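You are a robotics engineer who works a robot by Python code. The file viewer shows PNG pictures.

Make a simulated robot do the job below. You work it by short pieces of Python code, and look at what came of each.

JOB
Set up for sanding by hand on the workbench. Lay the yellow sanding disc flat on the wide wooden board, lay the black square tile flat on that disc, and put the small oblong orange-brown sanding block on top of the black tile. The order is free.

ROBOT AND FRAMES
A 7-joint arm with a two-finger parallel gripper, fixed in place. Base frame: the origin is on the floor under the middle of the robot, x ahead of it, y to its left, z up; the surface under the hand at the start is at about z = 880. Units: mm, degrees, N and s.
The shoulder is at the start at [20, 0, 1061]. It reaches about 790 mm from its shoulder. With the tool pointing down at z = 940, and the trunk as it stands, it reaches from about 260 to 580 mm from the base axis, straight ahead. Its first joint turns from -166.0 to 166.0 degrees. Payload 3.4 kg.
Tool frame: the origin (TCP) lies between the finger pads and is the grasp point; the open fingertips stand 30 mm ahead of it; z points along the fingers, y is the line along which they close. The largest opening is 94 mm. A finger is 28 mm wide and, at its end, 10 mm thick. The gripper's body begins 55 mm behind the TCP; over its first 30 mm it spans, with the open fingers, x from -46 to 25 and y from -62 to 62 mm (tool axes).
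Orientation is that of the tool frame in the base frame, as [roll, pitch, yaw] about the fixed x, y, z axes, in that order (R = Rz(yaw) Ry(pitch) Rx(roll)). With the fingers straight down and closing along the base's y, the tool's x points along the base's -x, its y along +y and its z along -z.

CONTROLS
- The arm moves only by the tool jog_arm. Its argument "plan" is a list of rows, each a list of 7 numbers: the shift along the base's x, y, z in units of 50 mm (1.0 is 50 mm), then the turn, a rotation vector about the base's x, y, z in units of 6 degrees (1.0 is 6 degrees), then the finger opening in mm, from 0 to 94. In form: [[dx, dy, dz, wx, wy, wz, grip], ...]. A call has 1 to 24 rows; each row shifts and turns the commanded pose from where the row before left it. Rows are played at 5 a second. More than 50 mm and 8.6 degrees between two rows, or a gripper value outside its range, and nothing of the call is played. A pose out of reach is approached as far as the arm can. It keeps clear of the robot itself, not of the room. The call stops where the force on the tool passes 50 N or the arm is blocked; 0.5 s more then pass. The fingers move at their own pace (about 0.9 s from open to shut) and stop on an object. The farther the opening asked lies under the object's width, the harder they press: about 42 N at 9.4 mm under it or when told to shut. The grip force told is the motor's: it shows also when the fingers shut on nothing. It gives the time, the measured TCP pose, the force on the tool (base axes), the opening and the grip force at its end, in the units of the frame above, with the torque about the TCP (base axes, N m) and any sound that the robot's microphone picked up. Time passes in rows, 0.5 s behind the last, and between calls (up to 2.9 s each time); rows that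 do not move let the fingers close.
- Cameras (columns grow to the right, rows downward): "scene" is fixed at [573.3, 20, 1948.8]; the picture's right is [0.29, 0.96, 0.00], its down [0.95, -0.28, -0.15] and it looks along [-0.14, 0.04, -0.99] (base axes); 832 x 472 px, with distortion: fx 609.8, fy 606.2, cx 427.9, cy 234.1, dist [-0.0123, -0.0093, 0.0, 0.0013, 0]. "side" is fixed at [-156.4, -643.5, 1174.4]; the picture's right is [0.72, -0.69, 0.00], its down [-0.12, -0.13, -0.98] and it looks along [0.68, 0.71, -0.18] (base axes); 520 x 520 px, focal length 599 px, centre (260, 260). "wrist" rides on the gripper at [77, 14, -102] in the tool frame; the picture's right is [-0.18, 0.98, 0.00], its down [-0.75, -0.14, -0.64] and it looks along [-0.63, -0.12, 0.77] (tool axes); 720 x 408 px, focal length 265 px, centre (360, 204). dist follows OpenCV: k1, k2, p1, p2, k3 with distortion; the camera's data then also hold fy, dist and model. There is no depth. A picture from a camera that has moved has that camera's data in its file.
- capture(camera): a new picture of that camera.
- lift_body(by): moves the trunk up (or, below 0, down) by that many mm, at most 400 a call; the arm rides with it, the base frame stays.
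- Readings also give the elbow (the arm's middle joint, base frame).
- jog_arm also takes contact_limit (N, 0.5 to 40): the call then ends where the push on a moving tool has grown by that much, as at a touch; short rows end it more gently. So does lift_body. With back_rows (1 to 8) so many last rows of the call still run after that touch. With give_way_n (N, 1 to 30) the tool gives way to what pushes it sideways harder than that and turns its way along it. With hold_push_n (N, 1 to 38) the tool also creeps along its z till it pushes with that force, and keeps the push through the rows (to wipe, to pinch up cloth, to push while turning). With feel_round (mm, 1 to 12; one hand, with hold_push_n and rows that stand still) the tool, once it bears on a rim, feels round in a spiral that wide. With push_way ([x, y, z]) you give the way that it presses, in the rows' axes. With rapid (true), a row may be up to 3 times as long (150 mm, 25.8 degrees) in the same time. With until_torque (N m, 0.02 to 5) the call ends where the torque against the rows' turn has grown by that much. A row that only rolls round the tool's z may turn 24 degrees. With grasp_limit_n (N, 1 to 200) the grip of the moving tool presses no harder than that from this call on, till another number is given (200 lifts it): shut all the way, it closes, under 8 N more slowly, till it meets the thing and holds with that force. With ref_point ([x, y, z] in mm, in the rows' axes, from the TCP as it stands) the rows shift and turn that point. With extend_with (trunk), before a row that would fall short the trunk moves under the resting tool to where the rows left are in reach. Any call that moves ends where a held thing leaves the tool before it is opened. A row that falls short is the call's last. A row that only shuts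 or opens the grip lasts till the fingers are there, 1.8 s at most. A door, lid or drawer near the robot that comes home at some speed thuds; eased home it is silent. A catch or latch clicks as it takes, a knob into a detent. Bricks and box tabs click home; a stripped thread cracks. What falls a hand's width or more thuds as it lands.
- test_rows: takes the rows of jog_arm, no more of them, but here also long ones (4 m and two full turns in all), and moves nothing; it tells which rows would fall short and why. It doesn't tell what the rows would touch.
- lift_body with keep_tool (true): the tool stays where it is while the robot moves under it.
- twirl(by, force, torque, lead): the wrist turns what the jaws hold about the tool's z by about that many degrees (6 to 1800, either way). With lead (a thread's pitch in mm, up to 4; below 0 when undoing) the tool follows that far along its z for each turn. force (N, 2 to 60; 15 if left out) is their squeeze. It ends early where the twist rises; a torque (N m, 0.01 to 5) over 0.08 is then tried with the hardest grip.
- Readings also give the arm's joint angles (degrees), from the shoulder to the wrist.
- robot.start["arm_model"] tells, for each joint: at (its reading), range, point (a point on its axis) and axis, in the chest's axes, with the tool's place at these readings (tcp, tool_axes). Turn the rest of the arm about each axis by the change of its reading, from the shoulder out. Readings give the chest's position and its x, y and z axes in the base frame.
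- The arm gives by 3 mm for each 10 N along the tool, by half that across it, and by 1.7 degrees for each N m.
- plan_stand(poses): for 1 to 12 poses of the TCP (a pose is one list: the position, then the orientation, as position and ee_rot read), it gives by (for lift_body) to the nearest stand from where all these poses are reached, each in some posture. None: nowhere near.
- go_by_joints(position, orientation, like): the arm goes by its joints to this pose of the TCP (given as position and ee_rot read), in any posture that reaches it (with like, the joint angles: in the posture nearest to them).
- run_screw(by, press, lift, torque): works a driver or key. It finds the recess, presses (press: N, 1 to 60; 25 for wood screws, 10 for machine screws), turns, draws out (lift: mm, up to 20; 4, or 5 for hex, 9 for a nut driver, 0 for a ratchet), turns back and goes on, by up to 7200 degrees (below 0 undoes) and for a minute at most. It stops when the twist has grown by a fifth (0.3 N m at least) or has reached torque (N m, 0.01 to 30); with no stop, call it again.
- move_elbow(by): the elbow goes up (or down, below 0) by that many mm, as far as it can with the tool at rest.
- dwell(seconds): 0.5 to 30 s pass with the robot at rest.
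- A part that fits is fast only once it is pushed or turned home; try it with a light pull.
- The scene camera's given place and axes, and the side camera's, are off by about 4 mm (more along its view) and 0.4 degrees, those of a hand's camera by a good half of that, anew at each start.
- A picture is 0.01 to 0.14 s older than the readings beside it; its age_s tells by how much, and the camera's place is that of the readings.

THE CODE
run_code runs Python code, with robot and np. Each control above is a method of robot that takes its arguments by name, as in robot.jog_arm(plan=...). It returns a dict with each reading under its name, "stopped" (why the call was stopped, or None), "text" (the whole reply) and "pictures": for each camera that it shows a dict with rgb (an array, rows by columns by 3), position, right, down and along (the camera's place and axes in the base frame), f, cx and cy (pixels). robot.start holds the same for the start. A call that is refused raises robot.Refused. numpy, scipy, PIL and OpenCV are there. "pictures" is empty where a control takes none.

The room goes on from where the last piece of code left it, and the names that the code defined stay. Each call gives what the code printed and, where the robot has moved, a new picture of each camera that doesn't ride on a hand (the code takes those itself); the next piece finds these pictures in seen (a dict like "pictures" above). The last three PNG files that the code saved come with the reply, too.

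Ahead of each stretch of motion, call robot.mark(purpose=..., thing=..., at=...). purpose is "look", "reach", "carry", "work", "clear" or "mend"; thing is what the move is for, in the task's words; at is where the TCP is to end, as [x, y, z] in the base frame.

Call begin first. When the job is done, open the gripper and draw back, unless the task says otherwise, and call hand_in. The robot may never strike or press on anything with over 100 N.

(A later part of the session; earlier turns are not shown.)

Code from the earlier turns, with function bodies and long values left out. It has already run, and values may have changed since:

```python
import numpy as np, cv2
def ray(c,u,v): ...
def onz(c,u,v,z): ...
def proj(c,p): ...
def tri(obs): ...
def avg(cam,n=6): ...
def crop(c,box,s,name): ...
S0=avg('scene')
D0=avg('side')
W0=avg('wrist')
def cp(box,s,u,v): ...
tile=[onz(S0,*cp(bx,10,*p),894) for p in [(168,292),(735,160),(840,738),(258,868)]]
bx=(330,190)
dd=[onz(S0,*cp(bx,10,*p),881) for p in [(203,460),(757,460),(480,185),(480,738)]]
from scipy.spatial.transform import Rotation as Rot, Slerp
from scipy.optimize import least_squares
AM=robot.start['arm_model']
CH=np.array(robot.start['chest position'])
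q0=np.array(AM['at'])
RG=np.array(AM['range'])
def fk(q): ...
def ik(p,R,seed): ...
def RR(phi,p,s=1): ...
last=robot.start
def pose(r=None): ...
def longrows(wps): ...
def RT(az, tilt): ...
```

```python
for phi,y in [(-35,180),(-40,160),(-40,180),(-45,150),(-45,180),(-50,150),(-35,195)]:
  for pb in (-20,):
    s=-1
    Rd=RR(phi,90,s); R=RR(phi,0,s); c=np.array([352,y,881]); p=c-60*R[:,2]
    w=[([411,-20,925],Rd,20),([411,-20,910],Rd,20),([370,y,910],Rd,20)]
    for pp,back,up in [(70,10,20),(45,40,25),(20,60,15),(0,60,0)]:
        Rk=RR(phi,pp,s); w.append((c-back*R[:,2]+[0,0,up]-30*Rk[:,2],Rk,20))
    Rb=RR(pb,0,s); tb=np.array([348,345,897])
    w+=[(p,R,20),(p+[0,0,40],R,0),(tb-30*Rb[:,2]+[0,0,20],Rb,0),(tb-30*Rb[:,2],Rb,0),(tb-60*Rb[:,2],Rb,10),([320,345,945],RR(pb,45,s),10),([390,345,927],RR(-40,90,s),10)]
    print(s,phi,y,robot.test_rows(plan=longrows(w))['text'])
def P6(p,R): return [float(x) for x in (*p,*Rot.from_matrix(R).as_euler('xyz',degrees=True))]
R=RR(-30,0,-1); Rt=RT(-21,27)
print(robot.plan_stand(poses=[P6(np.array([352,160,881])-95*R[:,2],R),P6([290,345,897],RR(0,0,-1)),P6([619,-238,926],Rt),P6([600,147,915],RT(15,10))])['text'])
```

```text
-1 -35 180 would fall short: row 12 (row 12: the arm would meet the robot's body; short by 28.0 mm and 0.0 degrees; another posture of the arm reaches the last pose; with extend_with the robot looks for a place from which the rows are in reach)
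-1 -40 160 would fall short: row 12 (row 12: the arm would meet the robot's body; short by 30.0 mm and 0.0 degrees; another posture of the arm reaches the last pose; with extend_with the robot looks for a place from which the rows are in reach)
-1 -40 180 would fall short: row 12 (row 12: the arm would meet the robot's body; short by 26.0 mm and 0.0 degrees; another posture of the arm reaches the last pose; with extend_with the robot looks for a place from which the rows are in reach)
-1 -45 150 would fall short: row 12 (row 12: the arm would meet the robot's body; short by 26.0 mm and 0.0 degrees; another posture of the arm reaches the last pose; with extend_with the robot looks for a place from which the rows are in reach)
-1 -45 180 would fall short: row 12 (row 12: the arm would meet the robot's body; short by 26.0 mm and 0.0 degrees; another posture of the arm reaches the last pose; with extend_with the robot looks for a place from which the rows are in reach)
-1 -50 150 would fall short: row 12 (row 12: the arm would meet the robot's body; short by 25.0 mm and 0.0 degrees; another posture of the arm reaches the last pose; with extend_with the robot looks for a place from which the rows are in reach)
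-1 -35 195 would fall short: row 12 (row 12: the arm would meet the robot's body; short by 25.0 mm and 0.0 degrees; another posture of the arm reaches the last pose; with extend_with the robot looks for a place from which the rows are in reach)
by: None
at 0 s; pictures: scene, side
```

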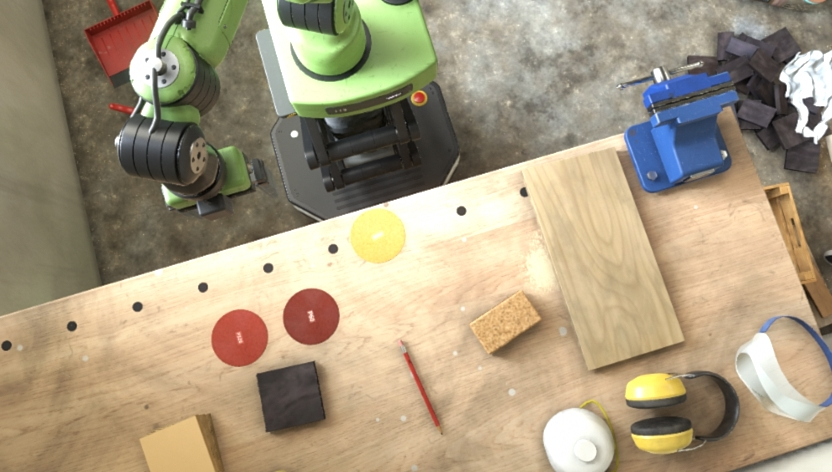

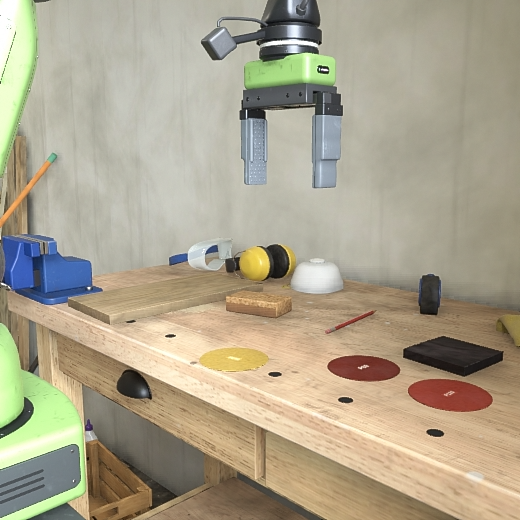

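```python
R=RR(-30,0,-1)
for nm,x in [('pinch',P6(np.array([352,160,881])-95*R[:,2],R)),('board',P6([290,345,897],RR(0,0,-1))),('board-20',P6([290,365,897],RR(-20,0,-1))),('tile',P6([619,-238,926],Rt)),('block',P6([600,147,915],RT(15,10))),('block2',P6([600,147,915],RT(15,20)))]:
    print(nm,robot.plan_stand(poses=[x])['text'])
phi,y=-38,175
for pb,yb in [(0,345),(0,325),(-10,345),(-10,325),(-20,325),(-30,345),(10,345)]:
    s=-1
    Rd=RR(phi,90,s); R=RR(phi,0,s); c=np.array([352,y,881]); p=c-60*R[:,2]
    w=[([411,-20,925],Rd,20),([411,-20,910],Rd,20),([370,y,910],Rd,20)]
    for pp,back,up in [(70,10,20),(45,40,25),(20,60,15),(0,60,0)]:
        Rk=RR(phi,pp,s); w.append((c-back*R[:,2]+[0,0,up]-30*Rk[:,2],Rk,20))
    Rb=RR(pb,0,s); tb=np.array([348,yb,897])
    w+=[(p,R,20),(p+[0,0,40],R,0),(tb-30*Rb[:,2]+[0,0,20],Rb,0),(tb-30*Rb[:,2],Rb,0),(tb-60*Rb[:,2],Rb,10),([320,345,945],RR(pb,45,s),10),([390,345,927],RR(-40,90,s),10)]
    print(pb,yb,robot.test_rows(plan=longrows(w))['text'],ik(tb-60*Rb[:,2],Rb,np.array([-110,88,-30,107,50,13,13]))[0])
```

```text
pinch by: 100.0
board by: None
board-20 by: None
tile by: 0.0
block by: None
block2 by: 0.0
0 345 would fall short: row 12 (row 12: the arm would meet the robot's body; short by 20.0 mm and 0.0 degrees; another posture of the arm reaches the last pose; with extend_with the robot looks for a place from which the rows are in reach) [-114.    86.2  -35.2  109.2   51.3   12.5   12.1]
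0 325 would fall short: row 12 (row 12: the arm would meet the robot's body; short by 19.0 mm and 0.0 degrees; another posture of the arm reaches the last pose; with extend_with the robot looks for a place from which the rows are in reach) [-114.3   85.9  -33.9  114.3   51.7   10.    16.3]
-10 345 would fall short: row 12 (row 12: the arm would meet the robot's body; short by 29.0 mm and 0.0 degrees; another posture of the arm reaches the last pose; with extend_with the robot looks for a place from which the rows are in reach) [-112.4   88.   -38.7   96.3   49.6   28.4    3.3]
-10 325 would fall short: row 12 (row 12: the arm would meet the robot's body; short by 16.0 mm and 0.0 degrees; another posture of the arm reaches the last pose; with extend_with the robot looks for a place from which the rows are in reach) [-112.7   86.8  -36.9  102.    49.9   25.3    7.1]
-20 325 would fall short: row 12 (row 12: the arm would meet the robot's body; short by 30.0 mm and 0.0 degrees; another posture of the arm reaches the last pose; with extend_with the robot looks for a place from which the rows are in reach) [-110.6   90.6  -42.6   88.2   48.1   41.8   -1. ]
-30 345 would fall short: row 12, 13 (row 12: the arm would meet the robot's body; short by 26.0 mm and 0.0 degrees; another posture of the arm reaches the last pose; with extend_with the robot looks for a place from which the rows are in reach) [-106.4  100.3  -59.2   65.6   38.4   67.1   -6.8]
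10 345 would fall short: row 12 (row 12: the arm would meet the robot's body; short by 25.0 mm and 0.0 degrees; another posture of the arm reaches the last pose; with extend_with the robot looks for a place from which the rows are in reach) [-115.2   87.9  -34.4  120.4   53.4   -2.6   22.7]
at 0 s; pictures: scene, side
```

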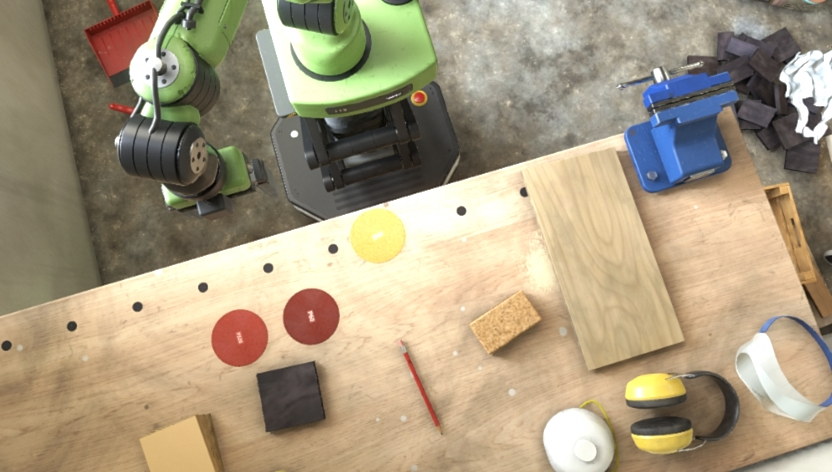

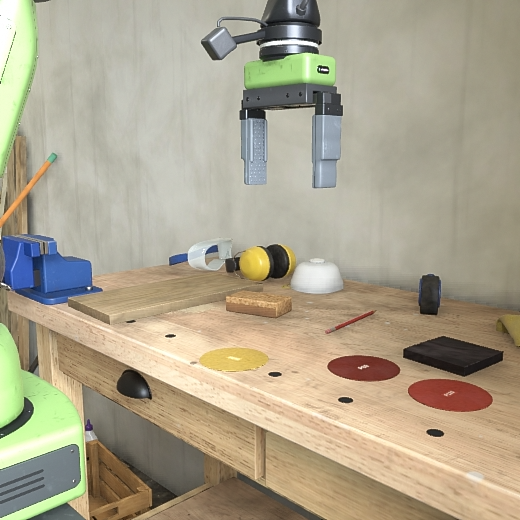

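```python
def pre(phi,y):
    s=-1
    Rd=RR(phi,90,s); R=RR(phi,0,s); c=np.array([352,y,881]); p=c-60*R[:,2]
    w=[([411,-20,925],Rd,20),([411,-20,910],Rd,20),([370,y,910],Rd,20)]
    for pp,back,up in [(70,10,20),(45,40,25),(20,60,15),(0,60,0)]:
        Rk=RR(phi,pp,s); w.append((c-back*R[:,2]+[0,0,up]-30*Rk[:,2],Rk,20))
    return w+[(p,R,20),(p+[0,0,40],R,0)]
for pb,yb in [(0,345),(-10,340),(-20,340)]:
    Rb=RR(pb,0,-1); tb=np.array([348,yb,897]); f=Rb[:,2]
    base=pre(-38,175)+[(tb-30*f+[0,0,20],Rb,0),(tb-30*f,Rb,0)]
    w=base+[(tb-(30+k)*f,Rb,10) for k in (4,8,12,16,20,25,30)]
    print(pb,yb,'straight',robot.test_rows(plan=longrows(w))['text'][:130])
    w=base+[(tb-b*f+[0,0,u]-30*RR(pb,pp,-1)[:,2],RR(pb,pp,-1),10) for b,u,pp in [(5,0,5),(10,0,10),(15,0,15),(20,0,20),(25,2,28),(30,15,36),(25,30,45),(0,35,60)]]
    print(pb,yb,'tip up',robot.test_rows(plan=longrows(w))['text'][:130])
for r,z in [(400,1000),(500,900),(350,800),(350,1200)]:
    w=[([r*np.cos(np.radians(a)),r*np.sin(np.radians(a)),z],RT(a,0),50) for a in range(0,170,10)]
    print(r,z,robot.test_rows(plan=longrows(w))['text'][:150])
```

```text
0 345 straight would fall short: row 15, 16, 17, 18 (row 15: the arm would meet the robot's body; short by 3.0 mm and 0.0 degrees; no clear postu
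0 345 tip up every row is in reach
-10 340 straight would fall short: row 16, 17, 18 (row 16: the arm would meet the robot's body; short by 7.0 mm and 0.0 degrees; no clear posture r
-10 340 tip up every row is in reach
-20 340 straight would fall short: row 14, 15, 16, 17, 18 (row 14: the arm would meet the robot's body; short by 4.0 mm and 0.0 degrees; the last p
-20 340 tip up every row is in reach
400 1000 would fall short: row 13, 14, 15, 16, 17 (row 13: the arm would meet the robot's body; short by 34.0 mm and 5.0 degrees; another posture of the arm re
500 900 would fall short: row 11, 12, 13, 14, 15, 16, 17 (row 11: the arm would meet the robot's body; short by 11.0 mm and 1.0 degrees; another posture of th
350 800 would fall short: row 14, 15, 16, 17 (row 14: the arm would meet the robot's body; short by 51.0 mm and 8.0 degrees; another posture of the arm reache
350 1200 would fall short: row 12, 13, 14, 15, 16, 17 (row 12: the arm would meet the robot's body; short by 21.0 mm and 3.0 degrees; another posture of the ar
at 0 s; pictures: scene, side
```

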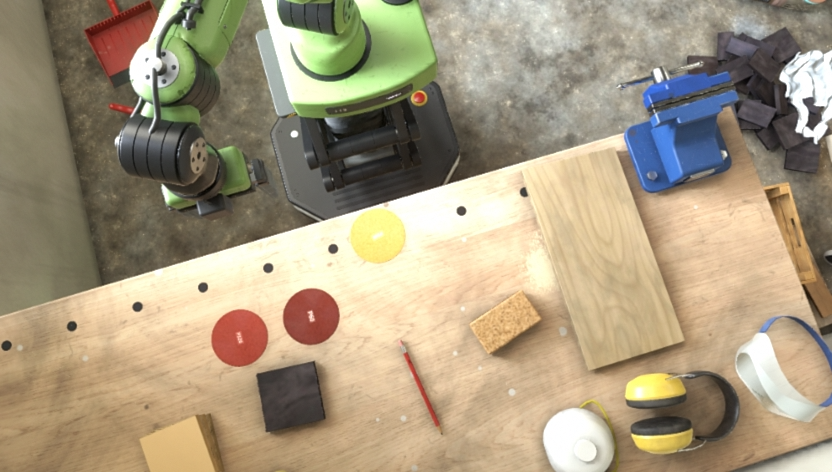

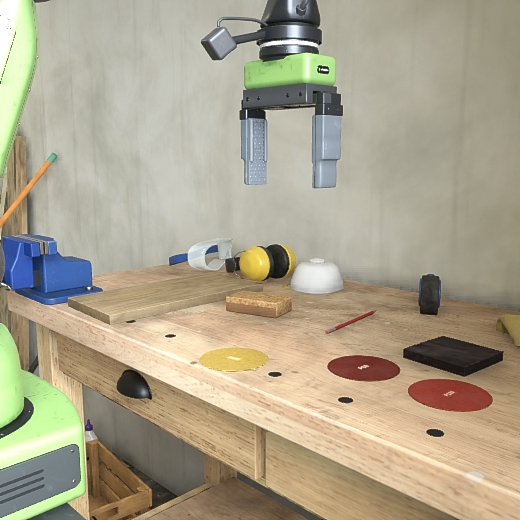

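```python
from scipy.interpolate import PchipInterpolator
from scipy.spatial.transform import RotationSpline
def dense(wps,start=None,vmax=38,wmax=7.5,ramp=2.5,g0=None):
    p,R=start or pose()
    g0=min(94,max(0,last['width'])) if g0 is None else g0
    Ps=np.array([p]+[np.array(w[0],float) for w in wps]); Rs=Rot.from_matrix([R]+[w[1] for w in wps]); G=np.array([g0]+[w[2] for w in wps],float)
    d=[max(np.linalg.norm(Ps[i+1]-Ps[i])/vmax,np.degrees((Rs[i+1]*Rs[i].inv()).magnitude())/wmax,1e-3) for i in range(len(wps))]
    u=np.r_[0,np.cumsum(d)]
    fp=PchipInterpolator(u,Ps); fr=Slerp(u,Rs)
    uu=np.linspace(0,u[-1],600); pp=fp(uu); rr=fr(uu)
    ds=np.maximum(np.linalg.norm(np.diff(pp,axis=0),axis=1)/vmax,np.degrees((rr[1:]*rr[:-1].inv()).magnitude())/wmax)+1e-9
    ss=np.r_[0,np.cumsum(ds)]; L=ss[-1]
    n=1
    while True:
        k=np.arange(n)+1.0; v=np.minimum(1,np.minimum(k,n+1-k)/ramp)
        if v.sum()>=L: break
        n+=1
    s=np.cumsum(v)/v.sum()*L; us=np.clip(np.interp(s,ss,uu),0,u[-1])
    return [(fp(x),fr(x).as_matrix(),float(np.interp(x,u,G))) for x in us]
def torows(pts,start=None):
    p,R=start or pose(); rows=[]
    for a,B,g in pts:
        a=np.array(a,float)
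        rows.append([float(x) for x in (*((a-p)/50),*(np.degrees(Rot.from_matrix(B@R.T).as_rotvec())/6),g)]); p,R=a,B
    return rows
def play(rows,**kw):
    global last
    for i in range(0,len(rows),24):
        last=robot.jog_arm(plan=rows[i:i+24],**kw)
        print(len(rows[i:i+24]),'rows |',' | '.join(l for l in last['text'].split('\n') if not l.startswith(('chest axes','trunk'))))
        if last['stopped']: break
    return last
def go(wps,test=True,jk={},**kw):
    rows=torows(dense(wps,**kw))
    if test and len(rows)<=24:
        t=robot.test_rows(plan=rows)['text']
        if 'every row' not in t: print('NOT MOVED',t); return None
    return play(rows,**jk)
PHI=-38
Rd=RR(PHI,90,-1)
robot.mark(purpose='reach',thing='yellow sanding disc',at=[411,-20,910])
go([([400,-35,1000],RR(-48,90,-1),30),([411,-20,930],Rd,20)])
W1=avg('wrist',3);D1=avg('side',3);S1=avg('scene',3)
crop(W1,(0,0,720,408),2,'w.png');crop(D1,(160,280,320,400),8,'b.png')
```

```text
10 rows | time: 3.4 | position: [412.7, -20.6, 931.1] | ee_rot: [179.9, 0.0, -128.0] | ft_force: [-0.1, -0.4, -0.7] | moment: [0.0, -0.01, 0.03] | width: 19.0 | grip_force: 0.1 | joint angles: [2.4, 32.3, -1.4, 108.1, -1.0, 39.7, -54.9] | elbow: [220.0, -7.6, 1313.4] | joints allow a turn about the tool's z of: [230.0, -120.0] | chest position: [1.9, 0.3, 1060.0]
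at 3 s; pictures: scene, side, w.png, b.png
```

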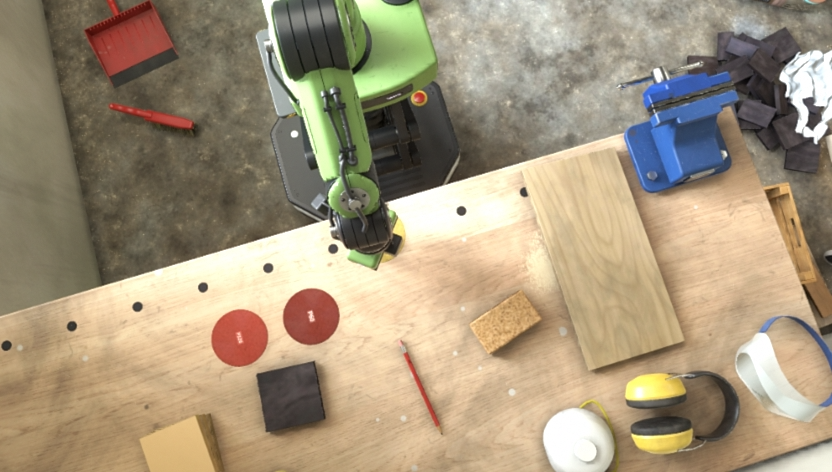

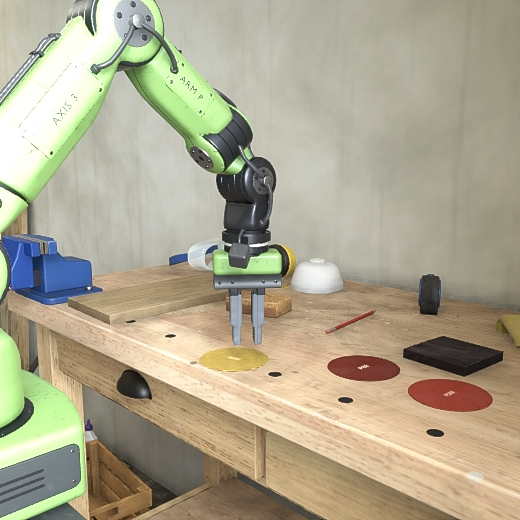

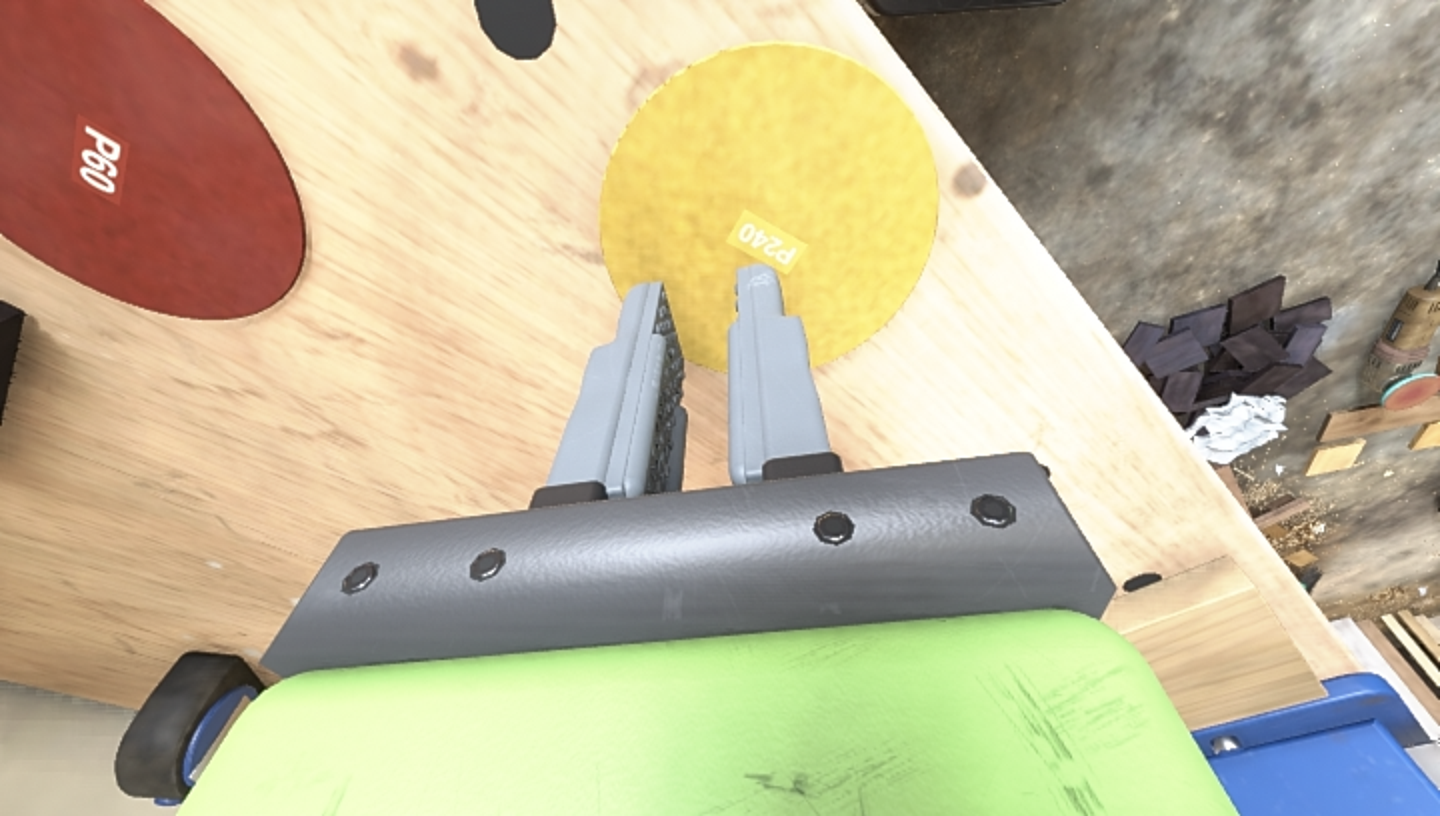

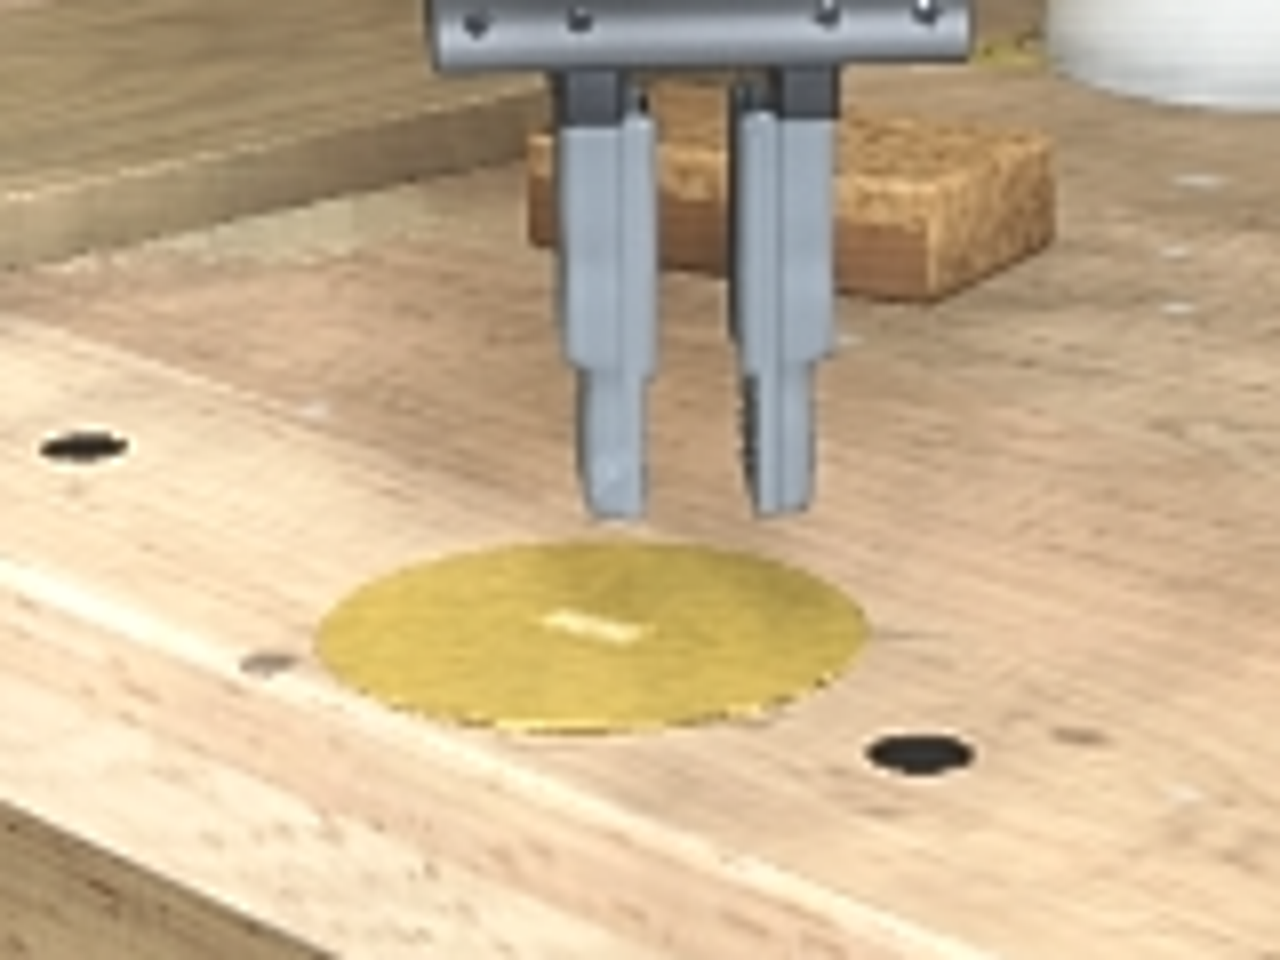

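```python
def yellow_pts(c,roi=None,smin=95):
    hsv=cv2.cvtColor(c['rgb'],cv2.COLOR_RGB2HSV)
    m=((hsv[...,0]>=20)&(hsv[...,0]<=32)&(hsv[...,1]>smin)&(hsv[...,2]>120)).astype(np.uint8)
    if roi: mm=np.zeros_like(m); mm[roi[1]:roi[3],roi[0]:roi[2]]=1; m*=mm
    m=cv2.morphologyEx(m,cv2.MORPH_OPEN,np.ones((3,3),np.uint8))
    cs,_=cv2.findContours(m,cv2.RETR_EXTERNAL,cv2.CHAIN_APPROX_NONE)
    return max(cs,key=cv2.contourArea)[:,0,:]+0.5
def circ(c,pts,z):
    Q=np.array([onz(c,u,v,z)[:2] for u,v in pts])
    r=least_squares(lambda x:np.linalg.norm(Q-x[:2],axis=1)-x[2],[*Q.mean(0),50],loss='cauchy',f_scale=0.5); return r.x
print(circ(W1,yellow_pts(W1),881),circ(W0,yellow_pts(W0,(430,30,540,130)),881),circ(S0,yellow_pts(S0,(340,200,420,270),70),881))
print('edge',[onz(W1,u/2,v/2,880) for u,v in [(858,0),(1120,345),(1325,615)]])
p,R=pose()
print('tips',[2*proj(W1,p+R@np.array([14,y,30])) for y in (-19.5,-9.5,9.5,19.5)],[8*(proj(D1,p+R@np.array([14,y,30]))-[160,280]) for y in (-19.5,-9.5,9.5,19.5)])
play([[0,0,-0.1,0,0,0,20]]*3+[[0,0,-0.03,0,0,0,20]]*8,contact_limit=3)
```

```text
[391.7 -20.6  48.9] [390.5 -18.1  49.2] [399.4 -20.3  48.6]
edge [array([337. , -45.1, 880. ]), array([337.6,  96.2, 880. ]), array([338.6, 365.4, 880. ])]
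tips [array([641.1, 291.7]), array([676.5, 285.6]), array([745.4, 273.7]), array([782.6, 267.4])] [array([795.9, 515.6]), array([740.8, 517.3]), array([635.8, 520.5]), array([580.4, 522.3])]
11 rows | time: 5.6 | position: [409.3, -20.9, 911.9] | ee_rot: [179.9, 0.0, -128.0] | ft_force: [0.4, 0.3, 0.4] | moment: [0.01, -0.03, -0.03] | width: 19.1 | grip_force: 0.1 | joint angles: [2.2, 34.6, -1.4, 109.7, -1.0, 35.7, -54.8] | elbow: [231.4, -4.7, 1306.8] | joints allow a turn about the tool's z of: [230.0, -120.0] | chest position: [1.9, 0.3, 1060.0] | stopped in row 8: the force on the tool changed by as much as was asked; the commanded pose now lies on the row's line, as far along as the tool got
at 6 s; pictures: scene, side
```

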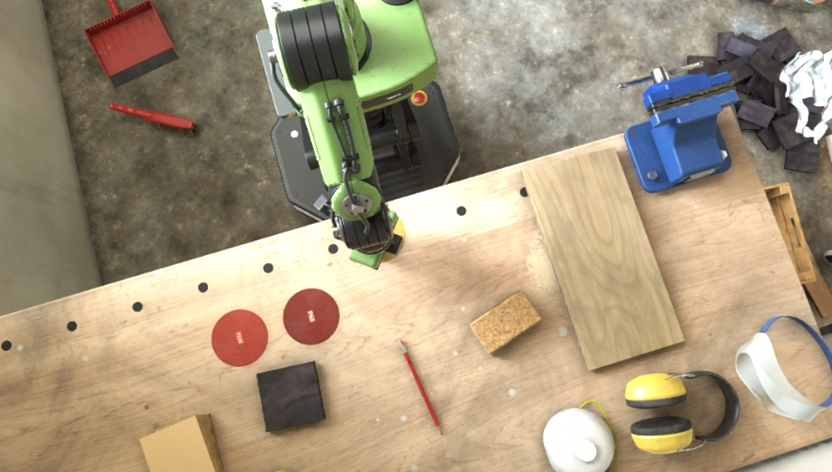

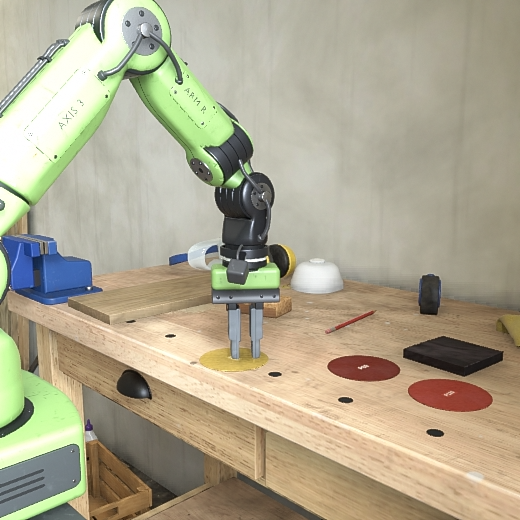

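```python
W2=avg('wrist',2); c0=circ(W2,yellow_pts(W2),881.2); print(c0)
robot.mark(purpose='work',thing='yellow sanding disc',at=[370,175,911])
dv=np.array([-40,195,0.]); dv/=np.linalg.norm(dv)
play([[0,0,0,0,0,0,20]]*2+[[*map(float,dv*s/50),0,0,0,20] for s in (5,10,12,12,8)],hold_push_n=6)
W3=avg('wrist',2); c1=circ(W3,yellow_pts(W3),881.2); print(c1)
crop(W3,(0,0,720,408),2,'w.png')
```

```text
[391.8 -18.6  49.5]
7 rows | time: 7.5 | position: [400.2, 24.1, 911.8] | ee_rot: [-180.0, -0.1, -128.1] | ft_force: [-0.8, -3.3, 6.3] | moment: [-0.06, -0.03, 0.0] | width: 19.0 | grip_force: 0.0 | joint angles: [-2.9, 33.6, 1.4, 112.0, 1.1, 34.5, -48.5] | elbow: [226.7, 10.7, 1311.0] | joints allow a turn about the tool's z of: [220.0, -120.0] | chest position: [1.4, 0.0, 1060.0]
[387.3  15.1  49.2]
at 7 s; pictures: scene, side, w.png
```

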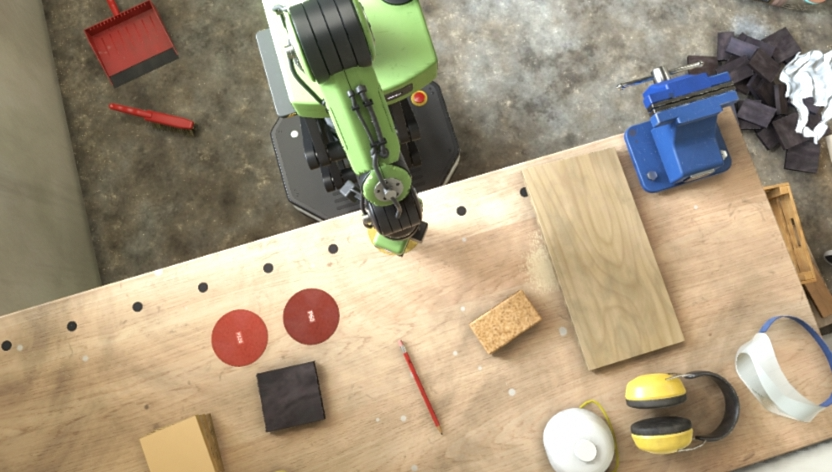

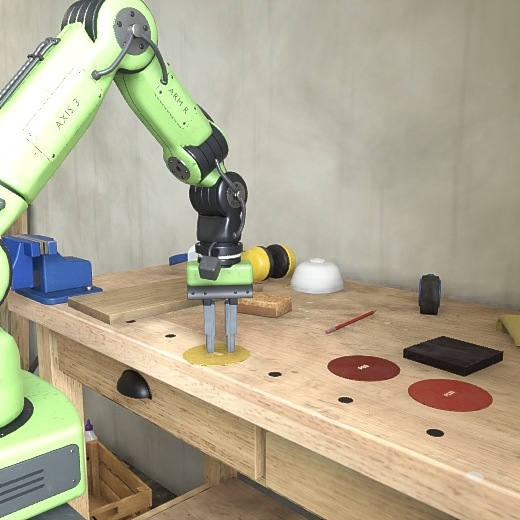

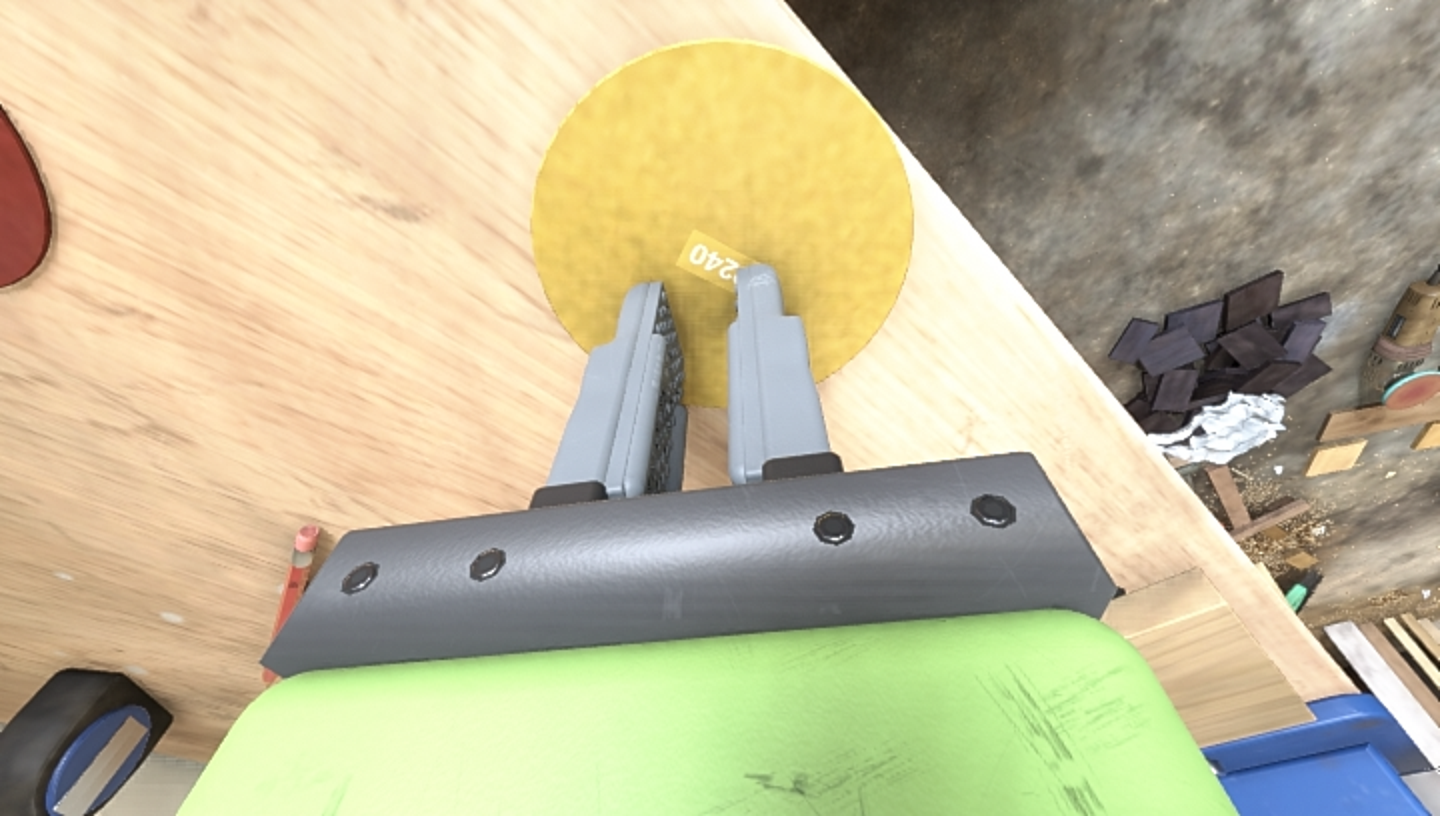

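```python
def prof(L,vmax,ramp=2.5):
    n=1
    while True:
        k=np.arange(n)+1.0; v=np.minimum(1,np.minimum(k,n+1-k)/ramp)
        if v.sum()*vmax>=L: return v/v.sum()
        n+=1
d=np.array([352.5-c1[0],175-c1[1],0])
play([[*map(float,d*s/50),0,0,0,20] for s in prof(np.linalg.norm(d),13)],hold_push_n=6)
W4=avg('wrist',3); c2=circ(W4,yellow_pts(W4),881.2); print(c2)
D4=avg('side',3);S4=avg('scene',3)
crop(W4,(0,0,720,408),2,'w.png');crop(D4,(50,260,210,380),8,'b.png')
```

```text
15 rows | time: 10.9 | position: [366.4, 183.4, 911.1] | ee_rot: [-179.9, -0.2, -128.1] | ft_force: [1.3, -2.5, 6.9] | moment: [-0.13, -0.02, 0.01] | width: 19.1 | grip_force: 0.5 | joint angles: [-21.4, 35.3, 11.3, 109.1, 8.3, 35.9, -26.2] | elbow: [216.9, 81.5, 1301.4] | joints allow a turn about the tool's z of: [200.0, -150.0] | chest position: [1.4, 0.3, 1060.1]
[368.6 136.1  48.6]
at 11 s; pictures: scene, side, w.png, b.png
```

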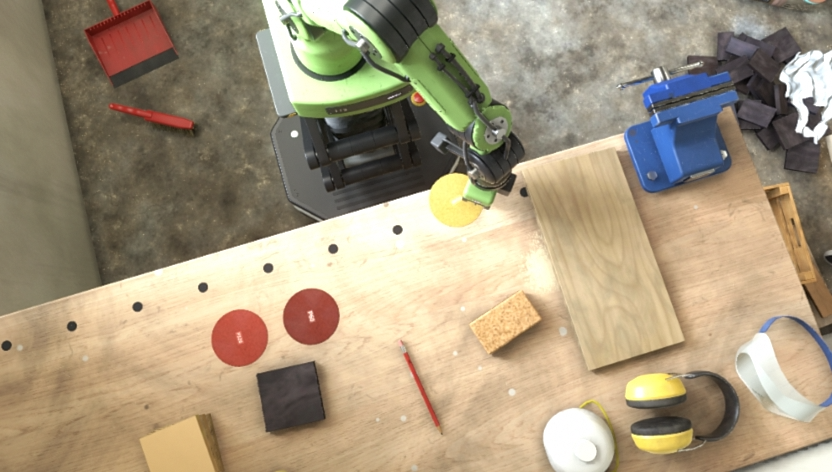

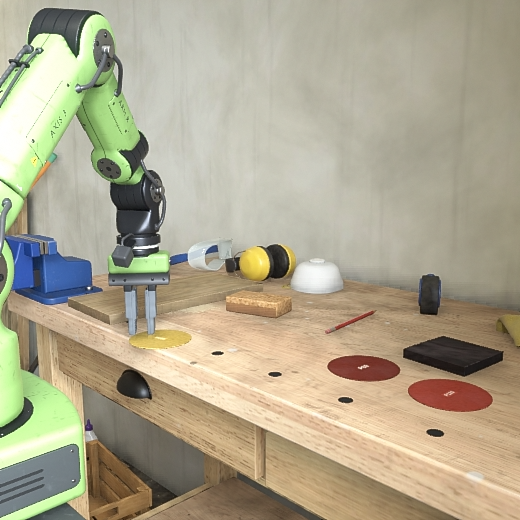

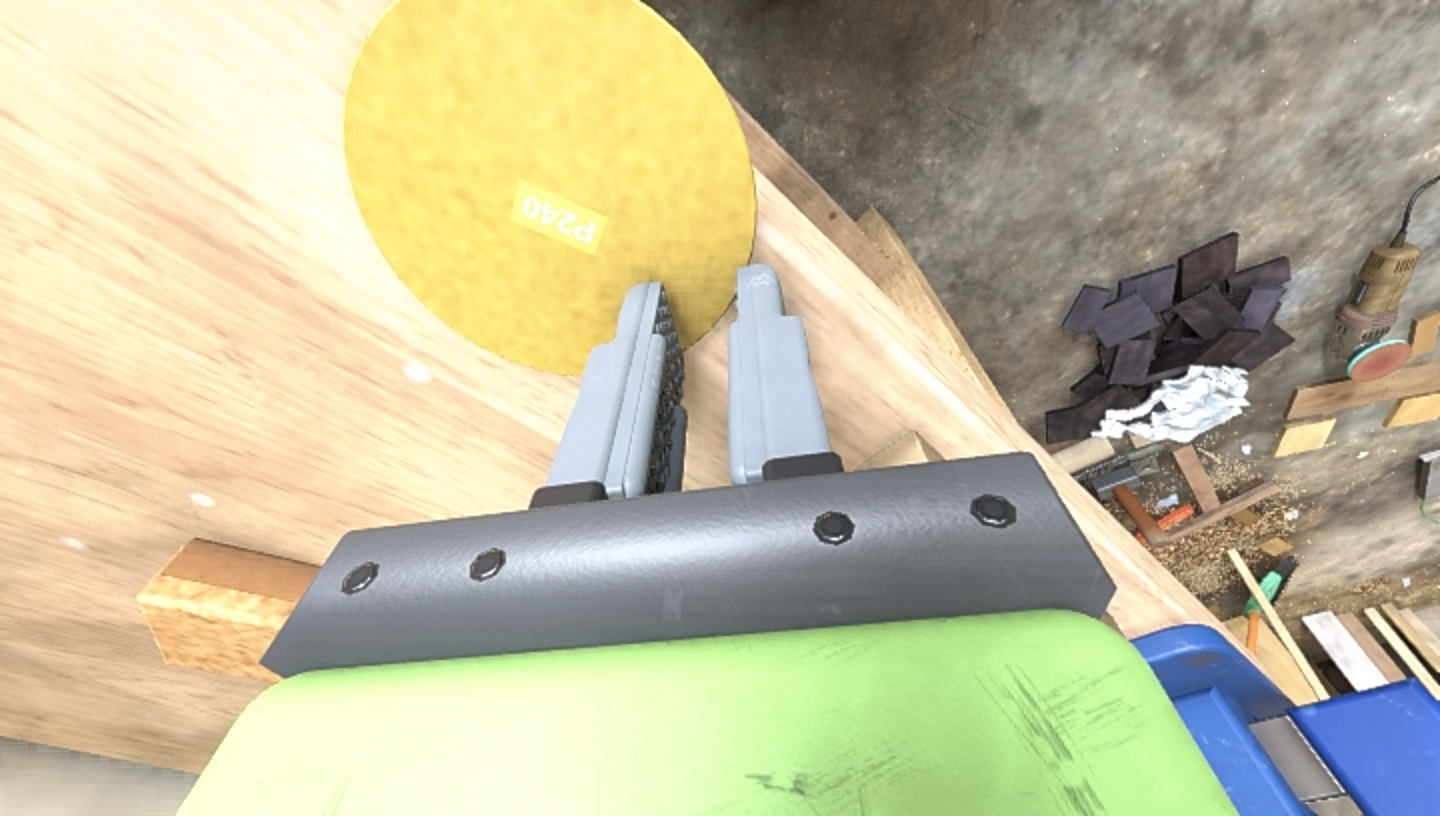

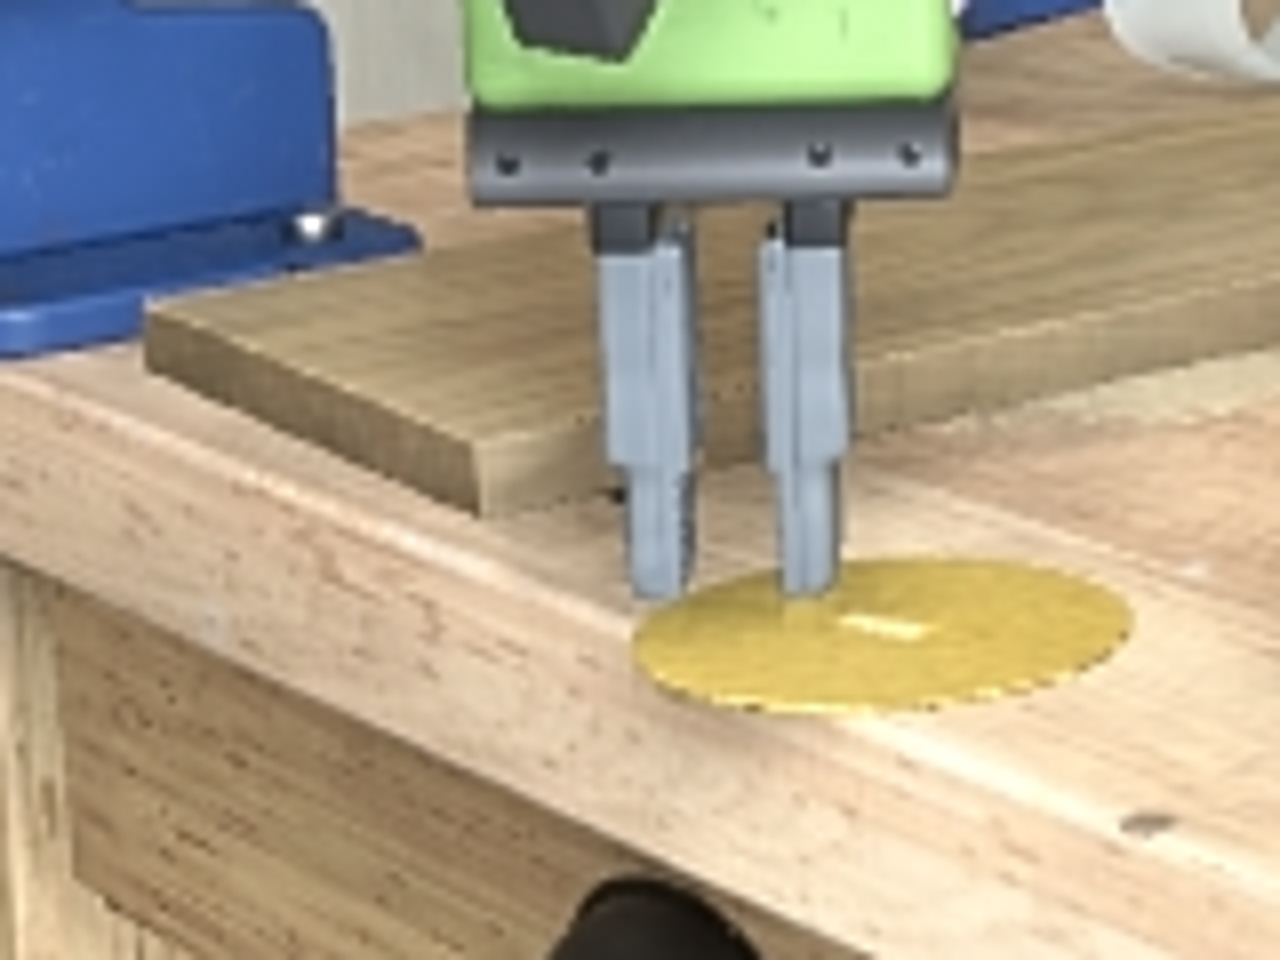

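```python
robot.mark(purpose='mend',thing='yellow sanding disc',at=[388,128,911])
def rel(steps,g): return [[float(s[0])/50,float(s[1])/50,float(s[2])/50,0,0,0,g] for s in steps]
play(rel([(0,0,5),(4,-10,4),(8,-20,0),(7,-18,0),(3,-7,-3),(0,0,-3),(0,0,-2),(0,0,-1)],20))
W5=avg('wrist',2); c3=circ(W5,yellow_pts(W5),881.2); print(c3)
```

```text
8 rows | time: 12.6 | position: [387.8, 130.0, 911.3] | ee_rot: [179.9, 0.0, -127.9] | ft_force: [1.0, -0.2, 1.8] | moment: [-0.01, -0.04, -0.01] | width: 19.0 | grip_force: 0.1 | joint angles: [-14.7, 34.7, 7.6, 109.8, 5.3, 35.6, -34.1] | elbow: [224.4, 58.7, 1306.1] | joints allow a turn about the tool's z of: [210.0, -140.0] | chest position: [1.9, 1.3, 1060.9]
[370.7 135.9  49.5]
at 13 s; pictures: scene, side
```

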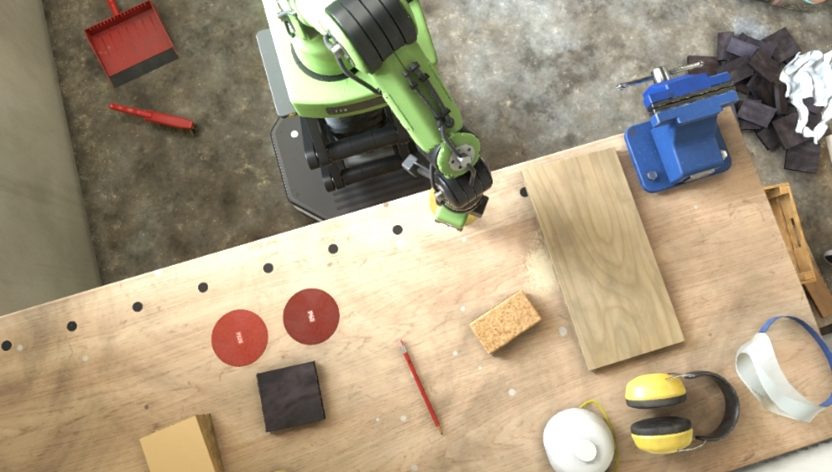

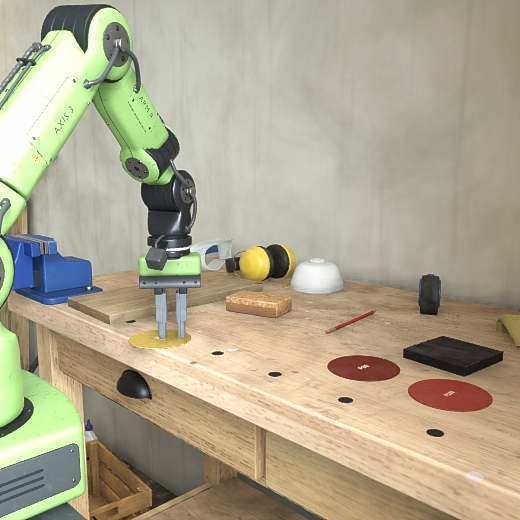

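```python
robot.mark(purpose='work',thing='yellow sanding disc',at=[369,170,911])
d=np.array([352-c3[0],176-c3[1],0])
play(rel([(0,0,-2),(0,0,0)]+[d*s for s in prof(np.linalg.norm(d),10)],20))
W6=avg('wrist',3); c4=circ(W6,yellow_pts(W6),881.2); print(c4)
D6=avg('side',3)
crop(W6,(0,0,720,408),2,'w.png');crop(D6,(50,260,210,380),8,'b.png')
```

```text
9 rows | time: 14.8 | position: [369.8, 167.9, 910.8] | ee_rot: [-179.7, -0.1, -128.3] | ft_force: [1.9, -4.1, 8.7] | moment: [-0.07, 0.0, 0.01] | width: 20.8 | grip_force: 0.1 | joint angles: [-19.7, 34.6, 10.3, 110.4, 7.5, 35.1, -27.9] | elbow: [218.2, 78.5, 1306.2] | joints allow a turn about the tool's z of: [200.0, -150.0] | chest position: [1.7, 0.8, 1060.9]
[353.6 170.8  49.3]
at 15 s; pictures: scene, side, w.png, b.png
```

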